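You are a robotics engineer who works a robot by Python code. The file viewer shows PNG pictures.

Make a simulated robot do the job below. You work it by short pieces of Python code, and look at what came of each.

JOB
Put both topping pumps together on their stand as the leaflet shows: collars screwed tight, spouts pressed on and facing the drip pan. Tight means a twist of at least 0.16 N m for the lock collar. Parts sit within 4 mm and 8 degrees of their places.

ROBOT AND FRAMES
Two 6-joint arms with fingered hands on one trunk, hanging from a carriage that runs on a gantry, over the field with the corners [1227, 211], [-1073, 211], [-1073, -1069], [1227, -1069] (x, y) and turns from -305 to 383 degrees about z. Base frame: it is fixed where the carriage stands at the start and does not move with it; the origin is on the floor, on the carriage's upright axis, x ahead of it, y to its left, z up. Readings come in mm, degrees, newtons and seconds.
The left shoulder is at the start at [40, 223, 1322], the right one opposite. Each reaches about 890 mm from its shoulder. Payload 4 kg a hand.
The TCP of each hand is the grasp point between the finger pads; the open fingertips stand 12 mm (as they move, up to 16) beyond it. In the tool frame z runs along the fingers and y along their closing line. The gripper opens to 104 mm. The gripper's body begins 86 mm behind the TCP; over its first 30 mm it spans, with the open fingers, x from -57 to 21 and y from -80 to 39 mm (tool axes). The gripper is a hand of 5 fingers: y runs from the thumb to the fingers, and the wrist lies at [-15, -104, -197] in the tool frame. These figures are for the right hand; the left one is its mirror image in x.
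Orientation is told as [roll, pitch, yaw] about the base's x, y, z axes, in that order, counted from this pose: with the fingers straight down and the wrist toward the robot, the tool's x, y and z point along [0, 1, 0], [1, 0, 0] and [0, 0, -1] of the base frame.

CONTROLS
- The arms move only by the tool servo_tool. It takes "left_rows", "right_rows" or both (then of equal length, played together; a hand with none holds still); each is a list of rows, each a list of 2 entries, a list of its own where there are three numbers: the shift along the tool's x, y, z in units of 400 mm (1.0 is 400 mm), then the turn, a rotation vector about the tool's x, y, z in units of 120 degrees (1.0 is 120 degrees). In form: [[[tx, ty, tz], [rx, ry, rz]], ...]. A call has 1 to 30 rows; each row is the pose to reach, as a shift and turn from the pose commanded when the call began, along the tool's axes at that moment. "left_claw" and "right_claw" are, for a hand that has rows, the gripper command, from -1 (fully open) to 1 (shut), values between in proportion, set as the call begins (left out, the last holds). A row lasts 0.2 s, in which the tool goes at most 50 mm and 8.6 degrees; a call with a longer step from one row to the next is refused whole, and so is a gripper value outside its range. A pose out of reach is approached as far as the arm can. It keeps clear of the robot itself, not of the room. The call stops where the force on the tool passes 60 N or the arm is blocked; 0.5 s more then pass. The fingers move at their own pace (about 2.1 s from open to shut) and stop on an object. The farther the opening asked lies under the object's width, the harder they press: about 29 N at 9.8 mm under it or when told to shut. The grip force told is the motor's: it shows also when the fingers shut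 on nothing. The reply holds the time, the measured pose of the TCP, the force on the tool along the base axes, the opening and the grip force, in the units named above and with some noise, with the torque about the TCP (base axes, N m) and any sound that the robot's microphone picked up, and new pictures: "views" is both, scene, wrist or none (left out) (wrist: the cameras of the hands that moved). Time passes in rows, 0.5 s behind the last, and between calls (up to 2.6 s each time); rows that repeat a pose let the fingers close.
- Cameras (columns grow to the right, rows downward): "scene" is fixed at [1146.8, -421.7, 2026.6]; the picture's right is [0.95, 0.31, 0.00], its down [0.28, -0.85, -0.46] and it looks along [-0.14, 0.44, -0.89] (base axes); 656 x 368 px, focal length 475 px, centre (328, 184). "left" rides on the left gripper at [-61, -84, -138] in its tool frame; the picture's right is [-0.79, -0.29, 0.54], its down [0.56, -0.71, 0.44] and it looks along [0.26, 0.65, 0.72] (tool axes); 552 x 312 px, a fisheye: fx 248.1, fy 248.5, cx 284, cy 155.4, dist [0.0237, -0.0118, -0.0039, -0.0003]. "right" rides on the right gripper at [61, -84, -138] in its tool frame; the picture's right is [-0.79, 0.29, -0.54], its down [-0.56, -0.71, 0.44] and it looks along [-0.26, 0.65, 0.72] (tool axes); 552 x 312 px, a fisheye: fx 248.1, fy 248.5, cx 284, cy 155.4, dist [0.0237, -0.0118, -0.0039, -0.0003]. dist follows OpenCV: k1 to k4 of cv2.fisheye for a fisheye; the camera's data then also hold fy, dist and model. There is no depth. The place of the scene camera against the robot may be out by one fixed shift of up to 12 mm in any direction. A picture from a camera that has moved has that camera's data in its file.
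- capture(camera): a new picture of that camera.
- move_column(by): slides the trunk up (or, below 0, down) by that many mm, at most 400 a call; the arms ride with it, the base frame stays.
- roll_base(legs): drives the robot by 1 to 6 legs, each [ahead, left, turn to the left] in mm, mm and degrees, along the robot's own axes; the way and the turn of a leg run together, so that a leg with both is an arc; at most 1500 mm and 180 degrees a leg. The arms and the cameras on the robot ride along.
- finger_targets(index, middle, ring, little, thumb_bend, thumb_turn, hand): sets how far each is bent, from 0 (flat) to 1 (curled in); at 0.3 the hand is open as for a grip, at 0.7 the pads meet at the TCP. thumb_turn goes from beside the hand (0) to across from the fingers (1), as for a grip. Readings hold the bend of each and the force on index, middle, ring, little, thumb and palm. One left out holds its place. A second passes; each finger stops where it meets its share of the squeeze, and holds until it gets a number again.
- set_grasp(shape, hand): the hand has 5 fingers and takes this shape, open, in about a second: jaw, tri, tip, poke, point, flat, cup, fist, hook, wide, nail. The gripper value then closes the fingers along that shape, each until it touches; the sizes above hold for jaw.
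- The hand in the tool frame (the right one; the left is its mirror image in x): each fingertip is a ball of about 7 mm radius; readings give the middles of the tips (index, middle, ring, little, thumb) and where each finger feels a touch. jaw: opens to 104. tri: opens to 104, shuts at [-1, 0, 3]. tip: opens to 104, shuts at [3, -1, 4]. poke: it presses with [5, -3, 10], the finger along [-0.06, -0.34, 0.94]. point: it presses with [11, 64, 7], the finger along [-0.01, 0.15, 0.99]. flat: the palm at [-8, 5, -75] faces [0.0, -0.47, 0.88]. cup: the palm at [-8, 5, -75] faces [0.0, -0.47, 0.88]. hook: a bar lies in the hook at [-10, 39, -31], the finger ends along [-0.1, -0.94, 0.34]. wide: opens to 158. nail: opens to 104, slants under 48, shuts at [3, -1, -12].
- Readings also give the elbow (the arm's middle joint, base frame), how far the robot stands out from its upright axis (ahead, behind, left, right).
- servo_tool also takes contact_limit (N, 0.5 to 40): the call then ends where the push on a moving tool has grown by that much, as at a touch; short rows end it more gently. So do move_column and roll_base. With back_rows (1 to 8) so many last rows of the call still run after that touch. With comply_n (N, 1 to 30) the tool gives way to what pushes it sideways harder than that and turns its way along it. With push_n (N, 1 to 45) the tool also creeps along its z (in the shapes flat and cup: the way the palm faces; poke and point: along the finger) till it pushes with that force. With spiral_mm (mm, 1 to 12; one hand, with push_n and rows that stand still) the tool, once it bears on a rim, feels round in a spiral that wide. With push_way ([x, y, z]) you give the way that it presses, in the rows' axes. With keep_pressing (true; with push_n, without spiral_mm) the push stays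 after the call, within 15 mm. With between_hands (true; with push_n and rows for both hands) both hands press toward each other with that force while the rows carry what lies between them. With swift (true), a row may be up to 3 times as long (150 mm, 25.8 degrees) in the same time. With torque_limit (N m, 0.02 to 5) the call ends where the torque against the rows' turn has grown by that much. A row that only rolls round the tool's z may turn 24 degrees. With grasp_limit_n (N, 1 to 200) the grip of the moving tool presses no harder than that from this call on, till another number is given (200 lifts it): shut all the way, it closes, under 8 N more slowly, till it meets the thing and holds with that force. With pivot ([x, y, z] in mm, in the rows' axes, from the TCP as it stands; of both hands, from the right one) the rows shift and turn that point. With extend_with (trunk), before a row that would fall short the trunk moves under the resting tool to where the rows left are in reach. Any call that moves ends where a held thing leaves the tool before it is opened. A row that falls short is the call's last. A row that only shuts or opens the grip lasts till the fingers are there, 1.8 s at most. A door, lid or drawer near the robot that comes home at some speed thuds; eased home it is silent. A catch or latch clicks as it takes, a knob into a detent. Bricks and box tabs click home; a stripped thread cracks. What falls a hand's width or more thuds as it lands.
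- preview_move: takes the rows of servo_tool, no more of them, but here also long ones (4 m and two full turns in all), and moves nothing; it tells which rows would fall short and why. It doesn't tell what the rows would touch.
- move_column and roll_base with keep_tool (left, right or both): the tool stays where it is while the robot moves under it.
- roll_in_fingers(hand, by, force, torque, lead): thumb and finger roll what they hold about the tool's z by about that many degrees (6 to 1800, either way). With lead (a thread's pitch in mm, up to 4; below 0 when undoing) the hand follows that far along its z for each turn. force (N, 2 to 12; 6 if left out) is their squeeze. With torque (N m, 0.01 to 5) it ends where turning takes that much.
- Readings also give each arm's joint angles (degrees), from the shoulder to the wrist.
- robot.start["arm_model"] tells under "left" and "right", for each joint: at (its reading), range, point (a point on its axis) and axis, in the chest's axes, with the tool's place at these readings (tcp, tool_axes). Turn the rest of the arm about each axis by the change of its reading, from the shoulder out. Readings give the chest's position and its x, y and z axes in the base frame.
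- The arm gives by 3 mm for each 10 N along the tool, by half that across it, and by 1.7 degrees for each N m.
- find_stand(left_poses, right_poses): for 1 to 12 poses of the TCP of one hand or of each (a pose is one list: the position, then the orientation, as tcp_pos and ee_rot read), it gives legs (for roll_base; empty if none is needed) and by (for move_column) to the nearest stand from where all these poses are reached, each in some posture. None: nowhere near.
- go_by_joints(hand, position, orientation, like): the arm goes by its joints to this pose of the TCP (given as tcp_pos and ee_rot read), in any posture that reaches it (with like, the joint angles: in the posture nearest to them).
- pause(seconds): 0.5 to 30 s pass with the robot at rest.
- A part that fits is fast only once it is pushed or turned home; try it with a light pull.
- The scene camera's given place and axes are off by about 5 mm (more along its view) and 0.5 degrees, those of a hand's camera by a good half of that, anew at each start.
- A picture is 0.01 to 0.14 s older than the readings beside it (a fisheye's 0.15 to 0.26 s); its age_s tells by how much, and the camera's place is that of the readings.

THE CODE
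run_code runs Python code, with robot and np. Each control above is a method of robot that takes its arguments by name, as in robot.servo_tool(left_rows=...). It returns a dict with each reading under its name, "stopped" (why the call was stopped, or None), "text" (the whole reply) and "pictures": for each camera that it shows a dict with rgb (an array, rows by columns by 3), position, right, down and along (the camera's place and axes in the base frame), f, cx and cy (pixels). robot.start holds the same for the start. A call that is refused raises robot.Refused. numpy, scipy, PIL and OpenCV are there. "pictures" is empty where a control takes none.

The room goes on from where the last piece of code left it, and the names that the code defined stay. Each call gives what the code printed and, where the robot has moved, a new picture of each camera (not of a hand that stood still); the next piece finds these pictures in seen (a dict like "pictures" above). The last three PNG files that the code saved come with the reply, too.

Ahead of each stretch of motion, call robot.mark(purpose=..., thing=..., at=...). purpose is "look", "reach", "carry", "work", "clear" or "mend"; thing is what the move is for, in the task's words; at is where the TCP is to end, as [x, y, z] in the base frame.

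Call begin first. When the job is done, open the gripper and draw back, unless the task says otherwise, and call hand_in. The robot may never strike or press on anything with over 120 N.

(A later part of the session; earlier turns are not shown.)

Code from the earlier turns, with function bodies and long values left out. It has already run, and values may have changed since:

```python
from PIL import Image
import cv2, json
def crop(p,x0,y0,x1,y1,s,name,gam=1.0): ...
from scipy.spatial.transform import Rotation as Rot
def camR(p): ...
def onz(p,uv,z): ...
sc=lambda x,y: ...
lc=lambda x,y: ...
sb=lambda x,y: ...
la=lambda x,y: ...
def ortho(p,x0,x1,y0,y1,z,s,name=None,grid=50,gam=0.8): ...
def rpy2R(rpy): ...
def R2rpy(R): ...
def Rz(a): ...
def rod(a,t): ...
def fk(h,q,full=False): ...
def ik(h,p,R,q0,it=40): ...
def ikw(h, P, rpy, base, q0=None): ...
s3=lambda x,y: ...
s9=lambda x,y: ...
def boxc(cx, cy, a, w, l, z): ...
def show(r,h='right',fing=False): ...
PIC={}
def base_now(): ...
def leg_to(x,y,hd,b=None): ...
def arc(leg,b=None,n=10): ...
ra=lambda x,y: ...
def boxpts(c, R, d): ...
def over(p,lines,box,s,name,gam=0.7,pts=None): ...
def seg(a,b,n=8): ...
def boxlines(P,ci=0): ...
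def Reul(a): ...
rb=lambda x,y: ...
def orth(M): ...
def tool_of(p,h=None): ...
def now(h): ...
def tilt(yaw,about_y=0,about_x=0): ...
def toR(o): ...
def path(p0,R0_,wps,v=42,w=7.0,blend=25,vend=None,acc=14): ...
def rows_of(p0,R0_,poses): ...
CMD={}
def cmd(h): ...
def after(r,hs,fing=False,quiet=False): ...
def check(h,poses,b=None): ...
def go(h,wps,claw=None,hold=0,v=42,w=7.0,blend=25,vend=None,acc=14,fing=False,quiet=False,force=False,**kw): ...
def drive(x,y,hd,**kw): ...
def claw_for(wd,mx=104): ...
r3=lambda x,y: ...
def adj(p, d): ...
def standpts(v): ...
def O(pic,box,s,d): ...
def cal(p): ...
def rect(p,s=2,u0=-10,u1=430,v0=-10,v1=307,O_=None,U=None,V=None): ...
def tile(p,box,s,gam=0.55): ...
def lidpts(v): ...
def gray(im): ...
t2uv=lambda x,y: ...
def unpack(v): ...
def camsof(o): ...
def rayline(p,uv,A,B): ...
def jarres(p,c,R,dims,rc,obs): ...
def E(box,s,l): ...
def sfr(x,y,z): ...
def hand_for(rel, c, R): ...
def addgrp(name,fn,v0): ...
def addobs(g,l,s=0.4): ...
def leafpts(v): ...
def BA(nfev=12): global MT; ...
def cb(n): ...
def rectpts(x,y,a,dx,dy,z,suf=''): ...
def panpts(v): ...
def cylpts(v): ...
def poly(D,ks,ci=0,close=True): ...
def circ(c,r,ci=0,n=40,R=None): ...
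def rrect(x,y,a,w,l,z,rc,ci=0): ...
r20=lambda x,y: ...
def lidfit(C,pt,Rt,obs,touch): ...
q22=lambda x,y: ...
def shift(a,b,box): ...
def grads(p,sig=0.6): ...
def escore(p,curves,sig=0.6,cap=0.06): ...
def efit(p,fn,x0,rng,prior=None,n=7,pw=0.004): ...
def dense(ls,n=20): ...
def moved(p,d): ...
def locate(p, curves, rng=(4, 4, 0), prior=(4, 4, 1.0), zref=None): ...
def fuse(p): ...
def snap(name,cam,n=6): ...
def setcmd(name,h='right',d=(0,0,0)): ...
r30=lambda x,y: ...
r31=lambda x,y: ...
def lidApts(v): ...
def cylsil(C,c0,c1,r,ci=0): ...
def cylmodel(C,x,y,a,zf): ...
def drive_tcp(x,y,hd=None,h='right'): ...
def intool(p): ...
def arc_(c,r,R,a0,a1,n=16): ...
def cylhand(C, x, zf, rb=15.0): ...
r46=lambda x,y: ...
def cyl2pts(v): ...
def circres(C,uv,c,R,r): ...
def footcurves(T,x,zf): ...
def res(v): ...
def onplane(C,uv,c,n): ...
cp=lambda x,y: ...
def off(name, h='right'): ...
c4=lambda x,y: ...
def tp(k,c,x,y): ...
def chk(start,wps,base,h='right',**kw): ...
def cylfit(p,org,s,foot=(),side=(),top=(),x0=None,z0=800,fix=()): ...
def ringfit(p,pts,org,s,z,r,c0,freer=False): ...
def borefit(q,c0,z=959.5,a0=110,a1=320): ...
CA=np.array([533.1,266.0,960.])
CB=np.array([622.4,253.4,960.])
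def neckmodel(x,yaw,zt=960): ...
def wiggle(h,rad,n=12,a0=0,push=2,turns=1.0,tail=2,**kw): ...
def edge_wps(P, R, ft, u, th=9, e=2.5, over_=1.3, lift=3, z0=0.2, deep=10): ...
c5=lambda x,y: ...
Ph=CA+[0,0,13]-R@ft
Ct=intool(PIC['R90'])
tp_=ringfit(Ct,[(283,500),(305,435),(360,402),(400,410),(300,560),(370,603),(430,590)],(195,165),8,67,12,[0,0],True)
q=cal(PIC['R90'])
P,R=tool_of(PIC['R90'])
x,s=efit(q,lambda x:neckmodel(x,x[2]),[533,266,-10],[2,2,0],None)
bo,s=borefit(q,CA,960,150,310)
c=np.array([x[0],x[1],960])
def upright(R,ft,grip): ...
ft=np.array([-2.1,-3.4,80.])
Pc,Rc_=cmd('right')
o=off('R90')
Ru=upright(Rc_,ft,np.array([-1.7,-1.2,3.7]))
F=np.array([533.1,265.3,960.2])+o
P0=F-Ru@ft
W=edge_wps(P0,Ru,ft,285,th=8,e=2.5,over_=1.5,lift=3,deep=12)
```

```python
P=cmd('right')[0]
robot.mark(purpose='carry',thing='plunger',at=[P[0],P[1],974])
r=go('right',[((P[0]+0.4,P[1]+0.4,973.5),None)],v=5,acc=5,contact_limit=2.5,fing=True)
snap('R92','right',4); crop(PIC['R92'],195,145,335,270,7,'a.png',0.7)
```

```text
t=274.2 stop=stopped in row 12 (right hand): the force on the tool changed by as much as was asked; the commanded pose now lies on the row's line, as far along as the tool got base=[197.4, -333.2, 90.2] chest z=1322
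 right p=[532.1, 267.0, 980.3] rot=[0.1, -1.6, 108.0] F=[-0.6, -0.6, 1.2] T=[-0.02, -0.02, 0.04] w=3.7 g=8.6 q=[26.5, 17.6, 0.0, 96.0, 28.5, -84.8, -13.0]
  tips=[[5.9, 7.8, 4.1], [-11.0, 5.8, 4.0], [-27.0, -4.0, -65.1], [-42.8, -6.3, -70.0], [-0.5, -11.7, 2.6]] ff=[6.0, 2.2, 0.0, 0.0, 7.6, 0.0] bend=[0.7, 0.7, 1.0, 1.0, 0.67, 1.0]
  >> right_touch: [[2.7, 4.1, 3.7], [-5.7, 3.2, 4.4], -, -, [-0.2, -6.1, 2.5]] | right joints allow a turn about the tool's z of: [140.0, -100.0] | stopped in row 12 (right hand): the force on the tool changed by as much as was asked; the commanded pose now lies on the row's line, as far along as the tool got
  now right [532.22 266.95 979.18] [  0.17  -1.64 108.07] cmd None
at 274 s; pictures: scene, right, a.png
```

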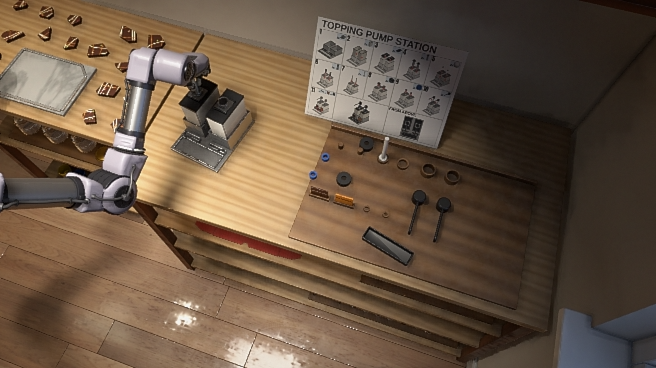

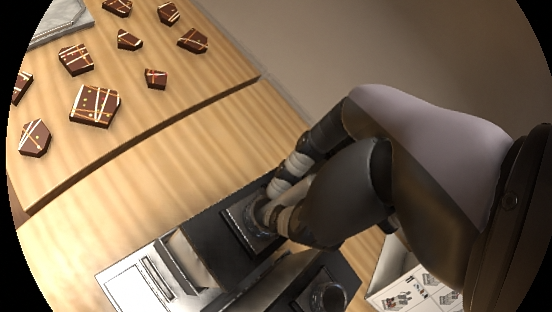

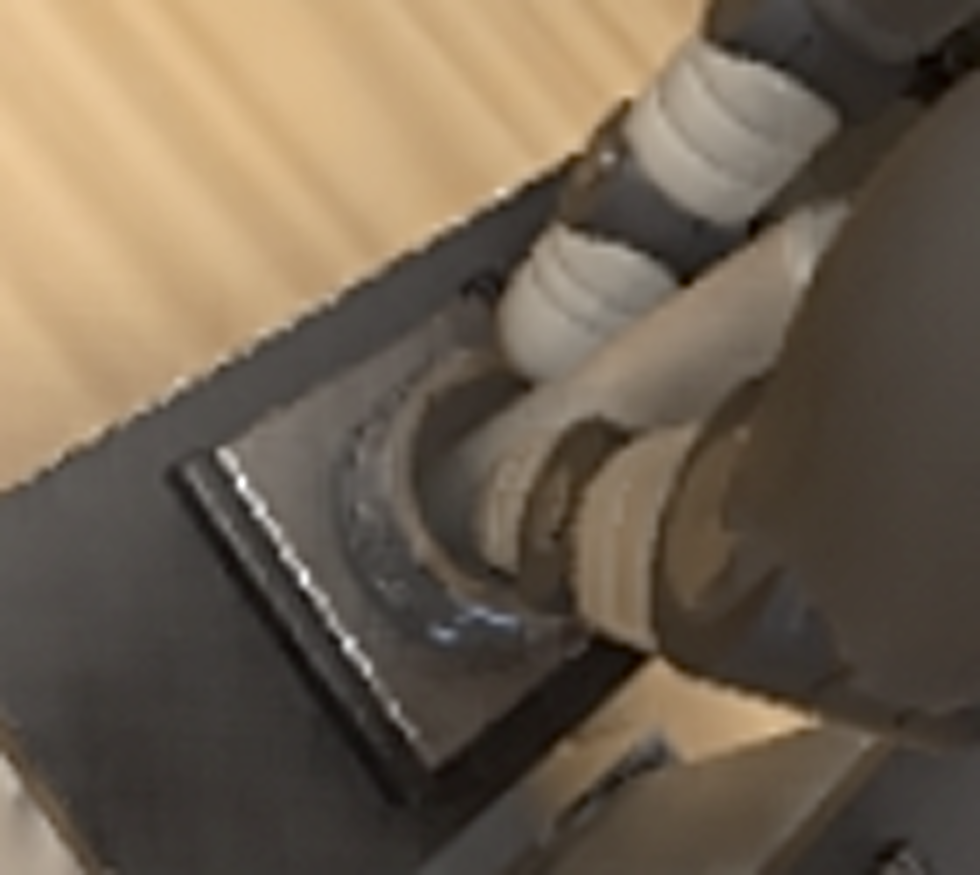

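```python
P,R=tool_of(PIC['R92']); CMD['right']=(P.copy(),R.copy())
robot.mark(purpose='clear',thing='plunger',at=list(P+[20,0,70]))
r=go('right',[],claw=claw_for(32),hold=2,quiet=True)
r=go('right',[(P+[0,0,52],R),(P+[25,0,70],100)],v=30,hold=1,fing=True)
snap('R93','right',4); crop(PIC['R93'],160,140,330,290,6,'a.png',0.7)
robot.mark(purpose='reach',thing='plunger',at=[1082,301,892])
r=drive_tcp(1075,288,90)
r=go('right',[((1081,300,962),98)],hold=2,fing=True)
snap('R94','right',6); crop(PIC['R94'],130,130,330,300,5,'b.png',0.6)
```

```text
t=277.2 stop=None base=[197.4, -333.2, 90.2] chest z=1322
 right p=[557.8, 267.6, 1050.0] rot=[0.0, -0.1, 100.1] F=[0.5, 1.0, 1.2] T=[0.01, -0.05, -0.01] w=32.2 g=0.3 q=[32.7, 20.5, 0.0, 99.2, 26.5, -94.3, -4.0]
  tips=[[8.0, 23.1, 4.5], [-10.1, 22.9, 2.7], [-26.2, -6.9, -55.2], [-41.6, -10.0, -61.8], [-0.3, -24.0, 4.0]] ff=[0.0, 0.0, 0.0, 0.1, 0.0, 0.0] bend=[0.58, 0.57, 0.95, 0.96, 0.57, 1.0]
  >> right joints allow a turn about the tool's z of: [110.0, -70.0]
  now right [ 558.23  267.33 1050.14] [  0.08  -0.09 100.14] cmd [ 557.16  266.97 1049.74]
t=280.5 stop=None base=[708.0, -310.9, 90.2] chest z=1322
 right p=[1071.1, 289.6, 1050.3] rot=[0.0, -0.1, 100.1] F=[0.3, -0.4, -0.4] T=[0.0, 0.01, -0.01] w=32.2 g=0.0 q=[32.7, 20.5, 0.0, 99.2, 26.4, -94.3, -4.1]
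t=282.0 stop=None base=[708.4, -310.8, 90.2] chest z=1322
 right p=[1082.0, 300.3, 961.8] rot=[-0.2, 0.1, 98.0] F=[0.6, 0.0, -0.6] T=[0.04, 0.0, 0.02] w=32.2 g=0.1 q=[27.5, 18.5, 0.0, 89.9, 23.0, -80.8, -7.0]
  tips=[[8.0, 23.1, 4.5], [-10.1, 22.9, 2.7], [-26.2, -6.9, -55.2], [-41.6, -10.0, -61.8], [-0.3, -24.0, 4.0]] ff=[0.0, 0.0, 0.0, 0.1, 0.1, 0.0] bend=[0.58, 0.57, 0.95, 0.96, 0.57, 1.0]
  >> left_mean force: [0.33, -0.19, -0.07] | right_mean force: [0.06, 0.09, 0.18] | right joints allow a turn about the tool's z of: [140.0, -80.0]
  now right [1081.23  300.84  960.77] [-0.1   0.16 97.99] cmd [1081.  300.  962.]
at 282 s; pictures: scene, right, left, a.png, b.png
```

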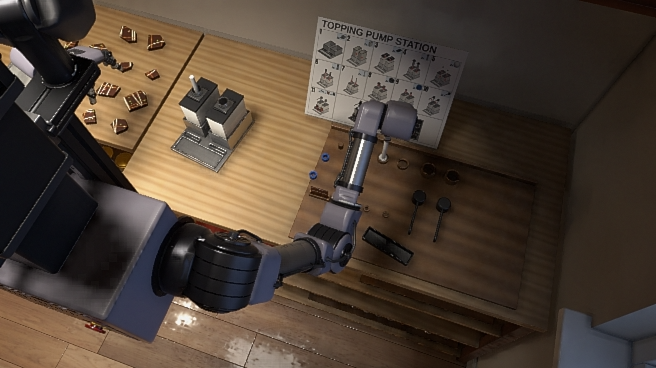

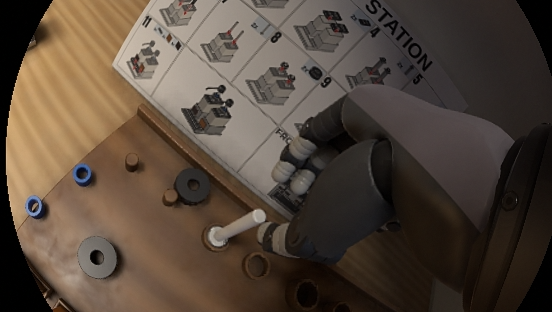

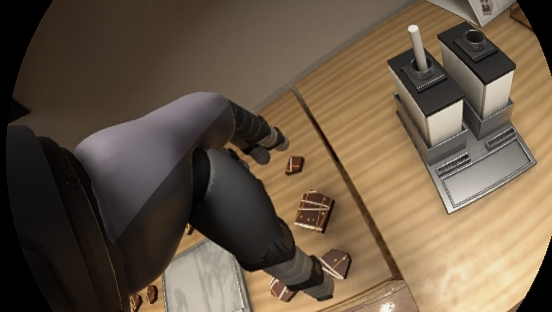

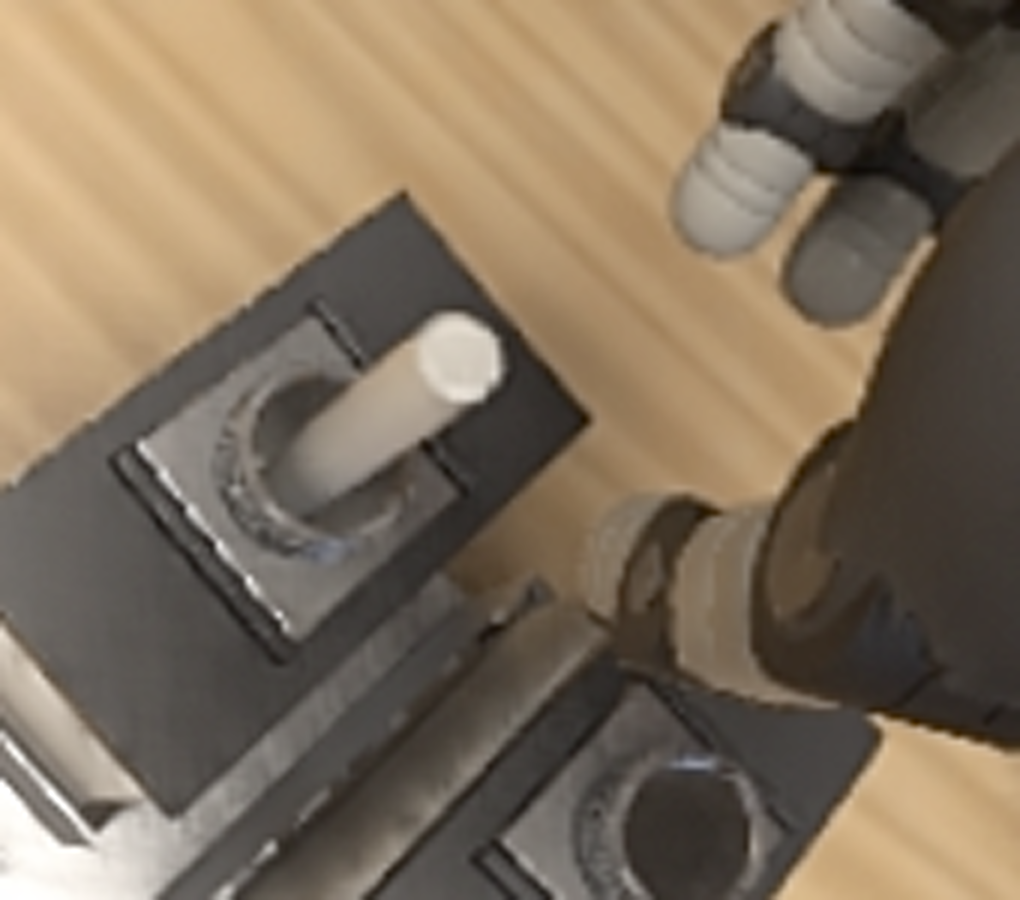

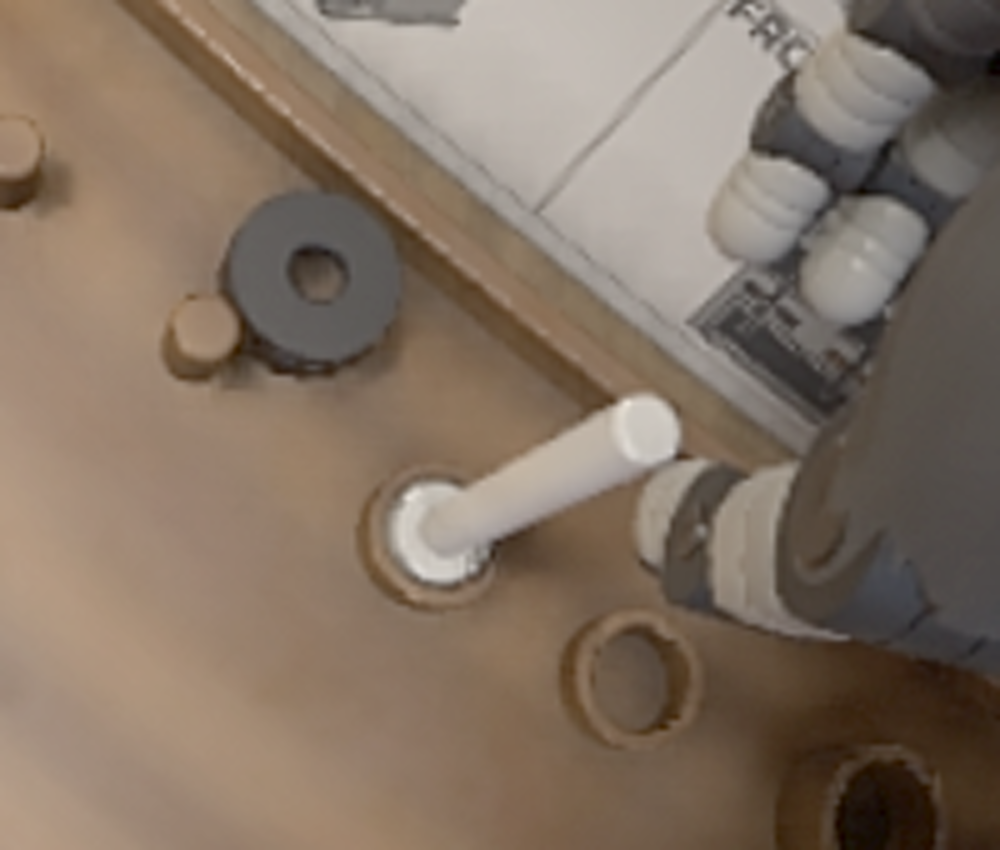

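```python
snap('L94','left',4)
q=cal(PIC['R94']); c=(onz(q,c5(647,430),927)*2+onz(q,c5(440,534),826))/3; print(c)
assert np.linalg.norm(c[:2]-[1082,301])<4
R=tilt(98); o=off('R94'); Pg=np.array([c[0],c[1],888])+o-R@np.array([-1.3,0.0,3.7]); print(Pg)
robot.mark(purpose='reach',thing='plunger',at=list(Pg))
r=go('right',[(Pg+[0,0,55],R),(Pg,R)],v=25,vend=6,quiet=True)
r=go('right',[],claw=1,hold=5,grasp_limit_n=10,fing=True)
snap('R95','right',4); zt=(tool_of(PIC['R95'])[0][2]+Pg[2]-o[2])/2-812; print('foot z',zt)
P=cmd('right')[0]; R=tilt(108); ft=np.array([-1.5,-2,zt]); Ph=CB+[-1,-0.5,13]-R@ft
if r['right_gripper_width']>1.5:
    robot.mark(purpose='carry',thing='plunger',at=list(Ph-[0,0,70]))
    r=go('right',[(P+[0,0,40],None),(P+[-25,-10,172],106)],acc=9,quiet=True)
    r=drive_tcp(642,250,90)
    r=go('right',[(Ph,R)],hold=2,fing=True,vend=5)
    snap('R96','right',6); crop(PIC['R96'],195,165,315,270,8,'a.png',0.7)
```

```text
[1082.77  300.47  893.33]
[1080.87  299.72  892.42]
t=286.1 stop=None base=[708.4, -310.8, 90.2] chest z=1322
 right p=[1081.8, 301.4, 892.0] rot=[-0.2, 0.1, 98.0] F=[0.1, 0.8, -0.2] T=[0.03, 0.02, 0.0] w=2.0 g=6.7 q=[24.6, 16.6, 0.0, 81.8, 22.0, -70.4, -10.3]
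  tips=[[6.3, 6.5, 5.0], [-10.2, 6.0, 4.2], [-26.6, -5.2, -64.9], [-41.4, -9.2, -68.9], [-0.3, -12.9, 2.6]] ff=[5.3, 2.9, 0.1, 0.1, 7.7, 0.0] bend=[0.69, 0.7, 1.0, 1.0, 0.66, 1.0]
  >> left_mean force: [-0.14, 0.0, -0.04] | right_mean force: [-0.25, 0.27, 0.26] | right_touch: [[2.8, 1.7, 5.5], [-6.6, 2.6, 4.0], -, -, [-1.0, -8.5, 2.7]] | right joints allow a turn about the tool's z of: [130.0, -70.0]
  now right [1080.78  301.16  892.17] [-0.2   0.1  98.02] cmd [1080.87  299.72  892.42]
foot z 79.8929899205234
t=291.1 stop=None base=[283.1, -349.3, 90.6] chest z=1322
 right p=[627.8, 249.9, 1064.7] rot=[-0.1, 0.1, 105.8] F=[-0.7, -0.3, -0.1] T=[0.01, 0.01, -0.01] w=1.0 g=7.2 q=[35.1, 19.5, 0.0, 99.4, 28.8, -97.5, -8.2]
  >> right_touch: [[2.9, 1.5, 4.2], [-5.8, 2.5, 4.4], -, -, [-0.8, -6.8, 3.3]]
t=292.2 stop=None base=[282.6, -349.4, 90.6] chest z=1322
 right p=[619.7, 254.7, 1052.8] rot=[-0.2, 0.1, 107.9] F=[0.2, -0.3, -0.3] T=[0.03, 0.02, 0.02] w=1.0 g=7.0 q=[34.8, 18.1, 0.0, 97.8, 28.6, -96.1, -10.6]
  tips=[[6.3, 6.5, 5.0], [-10.2, 6.0, 4.2], [-26.9, -4.7, -65.5], [-43.2, -7.3, -71.7], [-0.3, -12.9, 2.6]] ff=[5.5, 2.8, 0.0, 0.0, 7.0, 0.0] bend=[0.69, 0.7, 1.0, 1.0, 0.67, 1.0]
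  >> left_mean force: [0.03, 0.13, -0.09] | right_mean force: [-0.1, 0.1, -0.2] | right_touch: [[3.7, 2.4, 5.1], [-5.8, 2.5, 3.5], -, -, [-1.6, -6.3, 2.7]] | right joints allow a turn about the tool's z of: [120.0, -60.0]
  now right [ 619.92  253.89 1052.95] [ -0.23   0.06 107.94] cmd [ 619.36  254.34 1052.89]
at 292 s; pictures: scene, right, left, a.png
```

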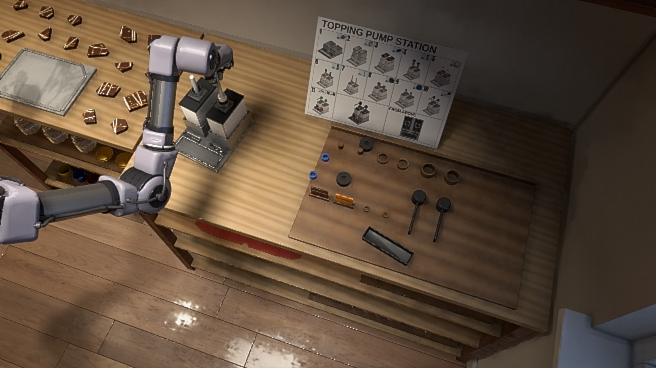

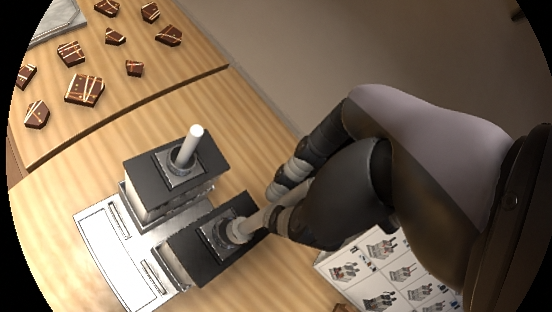

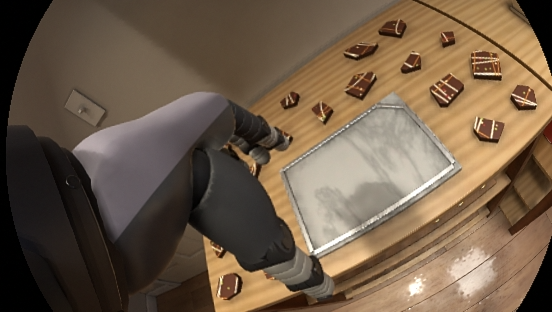

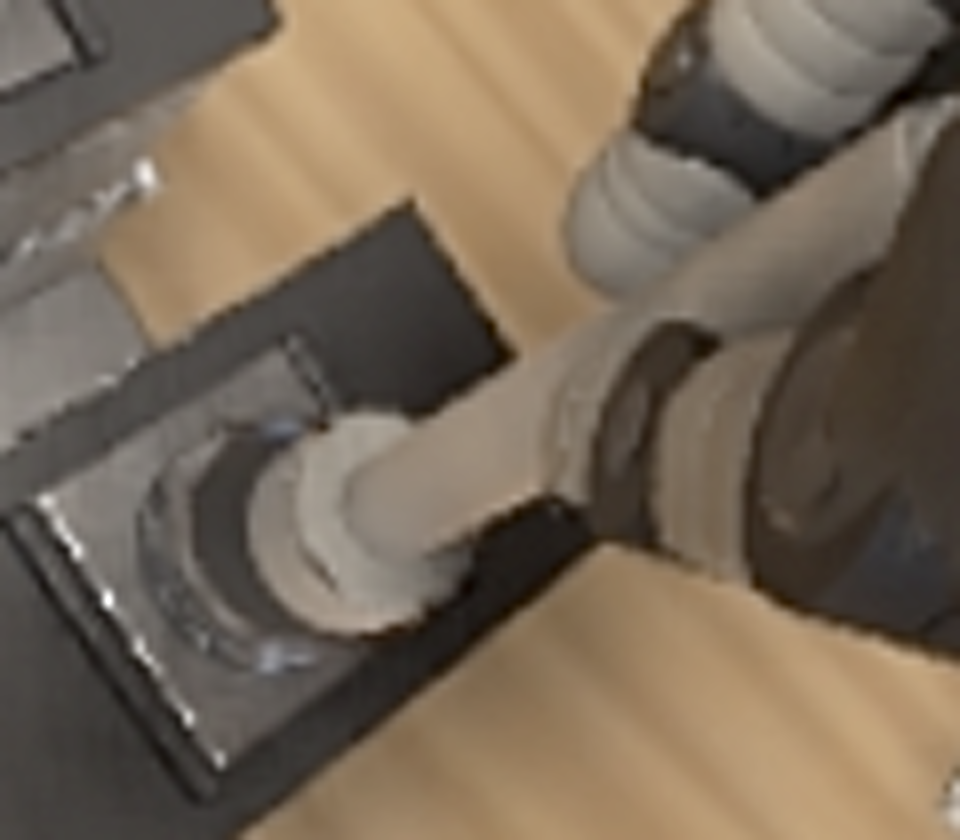

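```python
Ct=intool(PIC['R96']); ft=ringfit(Ct,[(247,525),(254,480),(256,570),(290,613),(345,636),(388,627)],(195,165),8,79.3,12,[0,0]); ft[2]=80
q=cal(PIC['R96']); P,R=tool_of(PIC['R96'])
x,s=efit(q,lambda x:neckmodel(x,x[2]),[621.5,252.5,-10],[2,2,0],None); print(x,s,P+R@ft)
bo=ringfit(q,[(192,530),(202,480),(235,437),(205,575),(245,620),(280,637)],(195,165),8,960,12.5,[621,252])
c=np.array([x[0],x[1],960]); over(q,circ(c,12.6)+circ(c,15.3,1)+circ(P+R@ft,12,2),(208,202,263,257),12,'b.png',0.6)
assert np.linalg.norm(c-bo)<1.5
c=(c+bo)/2; Pc,Rc_=cmd('right'); o=off('R96')
Ru=upright(Rc_,ft,np.array([-1.9,-2.0,3.7])); F=np.array([c[0],c[1],960.2])+o; P0=F-Ru@ft
W=edge_wps(P0,Ru,ft,285,th=8,e=2.5,over_=1.5,lift=3,deep=12)
robot.mark(purpose='carry',thing='plunger',at=list(P0-[0,0,60]))
r=go('right',[W[0]],v=8,w=4,acc=6,blend=1,quiet=True)
r=go('right',W[1:],v=2.2,w=1.6,acc=3,vend=2,blend=0.3,contact_limit=5,quiet=True); print(r['stopped'],r['right_contact_force'])
if not r['stopped'] and r['right_contact_force'][2]<2.5:
    P=cmd('right')[0]; r=go('right',[((P[0],P[1],973.5),None)],v=5,acc=5,contact_limit=2.5,quiet=True)
show(r,fing=True)
snap('R97','right',4); crop(PIC['R97'],195,145,335,270,7,'a.png',0.7)
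```

```text
ring [-3.13 -3.86 12.  ] [-0.1  0.4 -0.1 -0.1  0.1  0.2]
[621.41 252.08 -10.59] 0.5206767549427475 [624.29 251.57 972.89]
ring [621.27 252.31  12.51] [-0.2 -0.1  0.8 -0.2  0.1  0.7]
None [0.1, -0.5, -0.4]
t=299.5 stop=stopped in row 12 (right hand): the force on the tool changed by as much as was asked; the commanded pose now lies on the row's line, as far along as the tool got base=[282.6, -349.4, 90.6] chest z=1322
 right p=[619.3, 253.2, 979.3] rot=[0.9, -1.5, 107.9] F=[0.9, 0.2, 1.1] T=[0.02, 0.01, -0.03] w=0.9 g=8.3 q=[27.7, 17.7, 0.0, 94.3, 29.1, -84.7, -13.1]
  tips=[[6.3, 6.5, 5.0], [-10.2, 6.0, 4.2], [-26.9, -4.7, -65.5], [-43.2, -7.3, -71.7], [-0.2, -12.4, 2.6]] ff=[6.0, 4.2, 0.0, 0.1, 8.3, 0.0] bend=[0.68, 0.7, 1.0, 1.0, 0.66, 1.0]
  >> right_touch: [[3.3, 2.4, 5.1], [-5.8, 3.2, 4.3], -, -, [-2.0, -6.7, 2.8]] | right joints allow a turn about the tool's z of: [140.0, -90.0] | stopped in row 12 (right hand): the force on the tool changed by as much as was asked; the commanded pose now lies on the row's line, as far along as the tool got
at 299 s; pictures: scene, right, b.png, a.png
```

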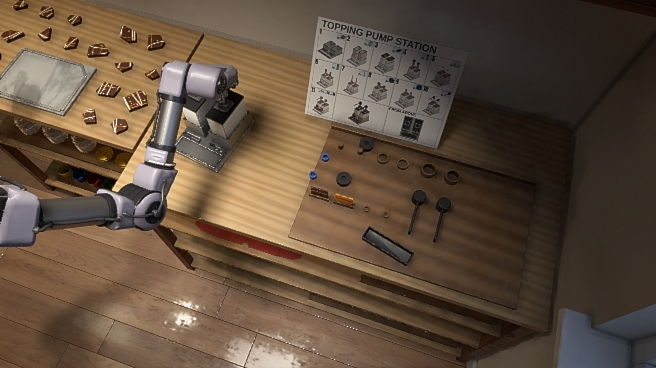

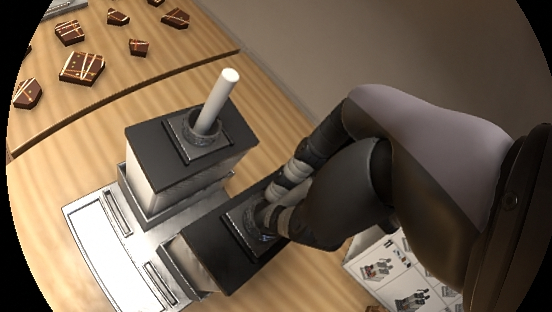

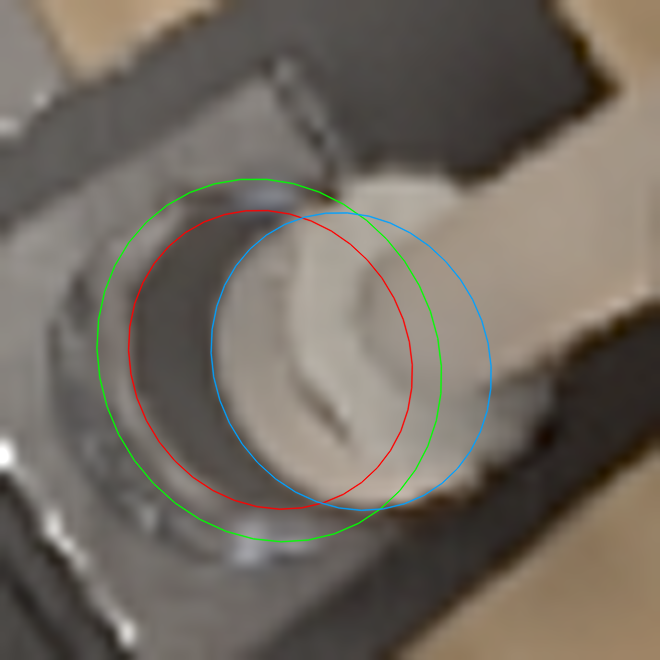

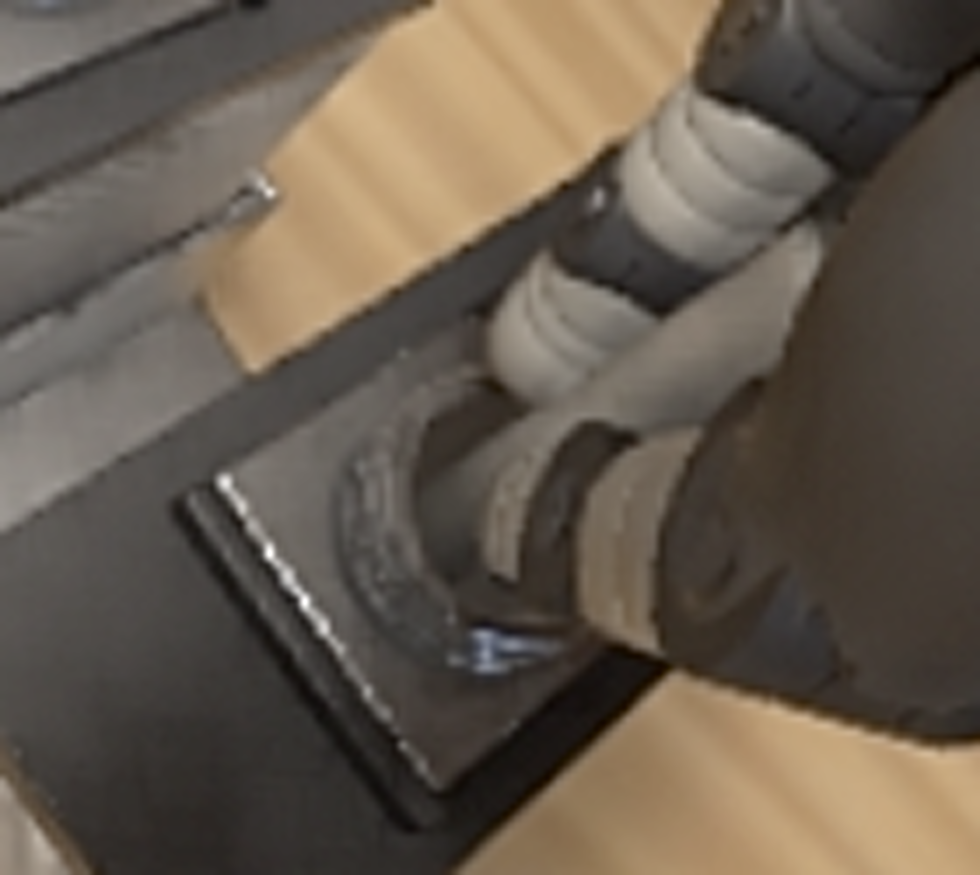

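```python
crop(PIC['R94'],120,0,400,140,5,'a.png',0.6)
ims=[ortho(cal(PIC[k]),890,1070,150,380,830,3.2,None,25,0.6) for k in ['R88','R94','R95']]
Image.fromarray(np.hstack(ims)).save('b.png')
Image.fromarray(np.hstack([cv2.resize((255*(PIC[k]['rgb'][y:y+80,x:x+80]/255.)**0.55).astype(np.uint8),None,fx=7,fy=7,interpolation=cv2.INTER_CUBIC) for k,x,y in [('R89',115,85),('R89',0,155),('R95',145,125)]])).save('c.png')
```

```text
at 299 s; pictures: a.png, b.png, c.png
```

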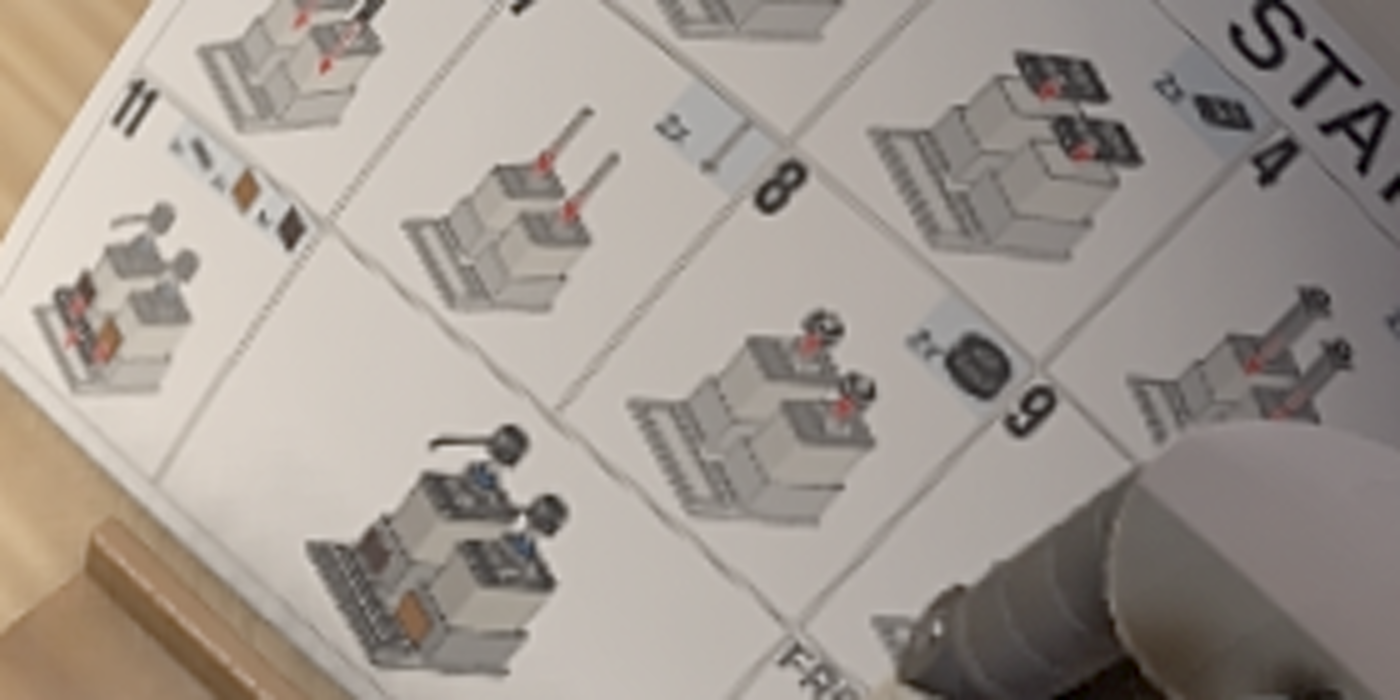

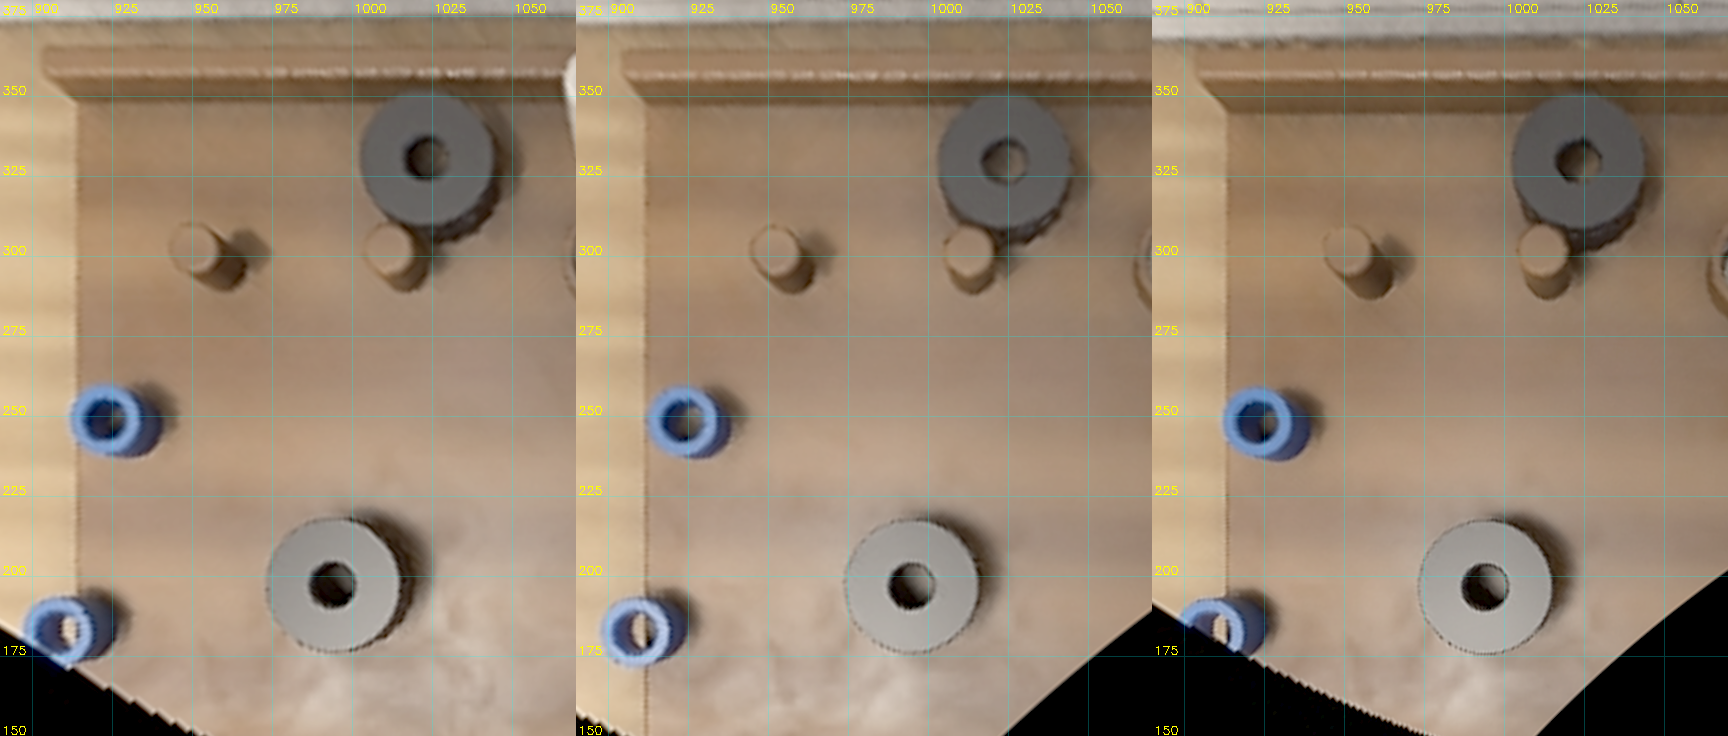

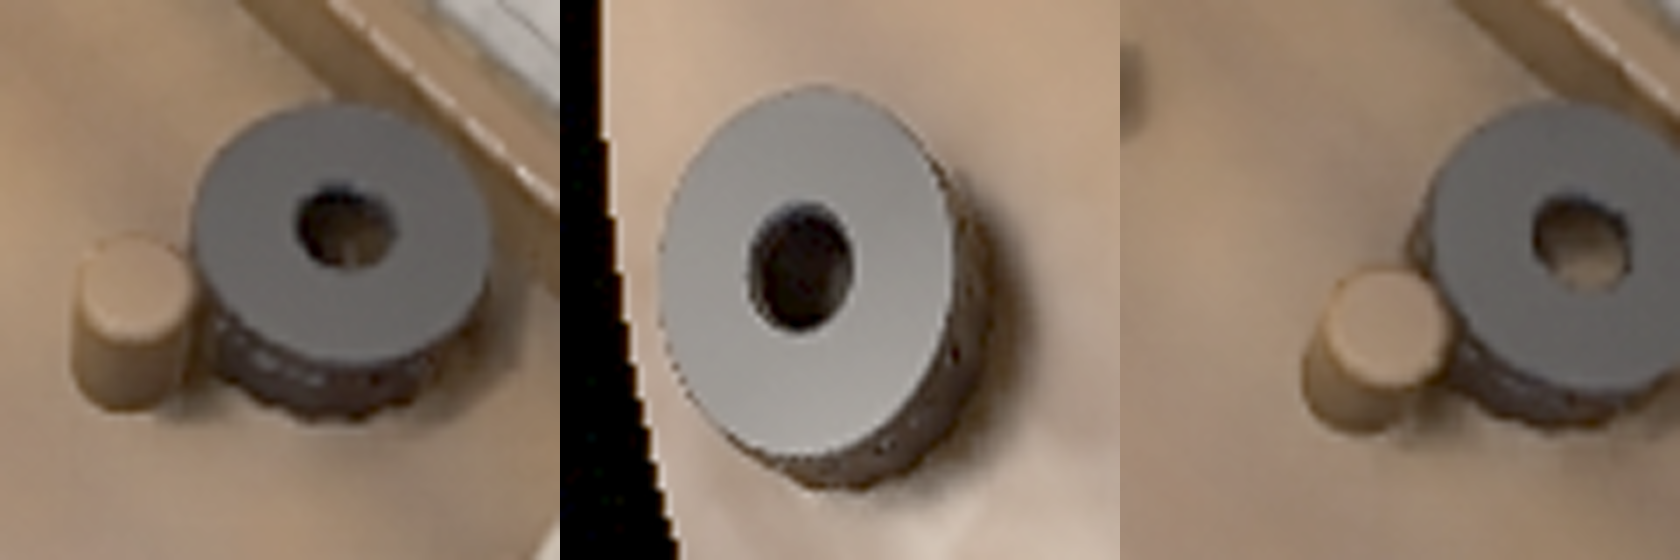

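```python
def yawrange(P,base,y0=None,mar=6,h='right'):
    y0=base[2] if y0 is None else y0; q0=ikw(h,P,[0,0,y0],base)[0]; out=[]; info=[]
    for sg in (1,-1):
        q=q0.copy(); y=y0; st=0; q2=[q[1]]
        while abs(y-y0)<200:
            q1,e,m,_=ikw(h,P,[0,0,y+sg*5],base,q); s_=np.abs(q1-q).max()
            if e>0.5 or m<mar or s_>11: break
            q=q1; y+=sg*5; q2.append(q[1])
        out.append(y); info+=q2
    return out,min(info),max(info)
for ah in (480,520,560,600):
    print(ah,[ (rt,)+tuple(np.round(yawrange((rt,ah,960),(0,0,90,1322))[0]).astype(int).tolist()) for rt in (220,270,320,370,420,470)])
```

```text
480 [(220, 160, 85), (270, 170, 40), (320, 175, 5), (370, 175, 5), (420, 175, 5), (470, 175, 5)]
520 [(220, 160, 75), (270, 165, 0), (320, 170, 0), (370, 170, 0), (420, 170, 0), (470, 170, -5)]
560 [(220, 165, 65), (270, 170, -5), (320, 170, -5), (370, 170, -10), (420, 170, -10), (470, 180, -20)]
600 [(220, 175, 50), (270, 175, -10), (320, 175, -15), (370, 185, -20), (420, 170, -45), (470, 155, -35)]
at 299 s; pictures: none, as the robot has not moved
```

```python
P,R=tool_of(PIC['R97']); CMD['right']=(P.copy(),R.copy())
robot.mark(purpose='clear',thing='plunger',at=list(P+[40,-10,72]))
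r=go('right',[],claw=claw_for(32),hold=2,quiet=True)
r=go('right',[(P+[0,0,52],R),(P+[45,-15,72],118)],v=30,hold=1,quiet=True)
snap('R98','right',5); crop(PIC['R98'],130,90,330,290,5,'a.png',0.7)
robot.mark(purpose='reach',thing='lock collar',at=[994,197,827])
r=drive_tcp(985,190,90)
r=go('right',[((993,196,885),135)],claw=claw_for(60),hold=2,fing=True)
snap('R99','right',6); crop(PIC['R99'],170,140,330,290,6,'b.png',0.7)
```

```text
t=305.4 stop=None base=[602.1, -400.0, 89.7] chest z=1323
 right p=[987.8, 187.2, 1051.8] rot=[0.0, 0.2, 117.4] F=[0.9, -0.5, -0.1] T=[-0.05, 0.04, -0.02] w=31.9 g=0.0 q=[33.7, 28.8, 0.0, 96.0, 45.1, -94.3, -18.5]
t=307.3 stop=None base=[601.0, -401.7, 89.5] chest z=1323
 right p=[992.4, 194.6, 885.5] rot=[0.2, 0.2, 134.7] F=[-0.2, -0.3, -0.4] T=[0.01, 0.0, 0.01] w=57.6 g=0.1 q=[32.0, 24.1, 0.0, 69.2, 50.2, -80.2, -52.8]
  tips=[[8.6, 36.8, 3.5], [-9.7, 37.1, 4.2], [-25.6, -7.3, -56.2], [-42.0, -10.3, -61.8], [0.4, -37.6, 3.8]] ff=[0.0, 0.1, 0.0, 0.1, 0.0, 0.1] bend=[0.47, 0.47, 0.95, 0.96, 0.48, 1.0]
  >> left_mean force: [0.1, 0.3, 0.44] | right_mean force: [0.11, -0.4, -0.12] | right joints allow a turn about the tool's z of: [170.0, -30.0]
  now right [993.17 194.94 884.15] [  0.18   0.04 134.86] cmd [993. 196. 885.]
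at 307 s; pictures: scene, right, left, a.png, b.png
```

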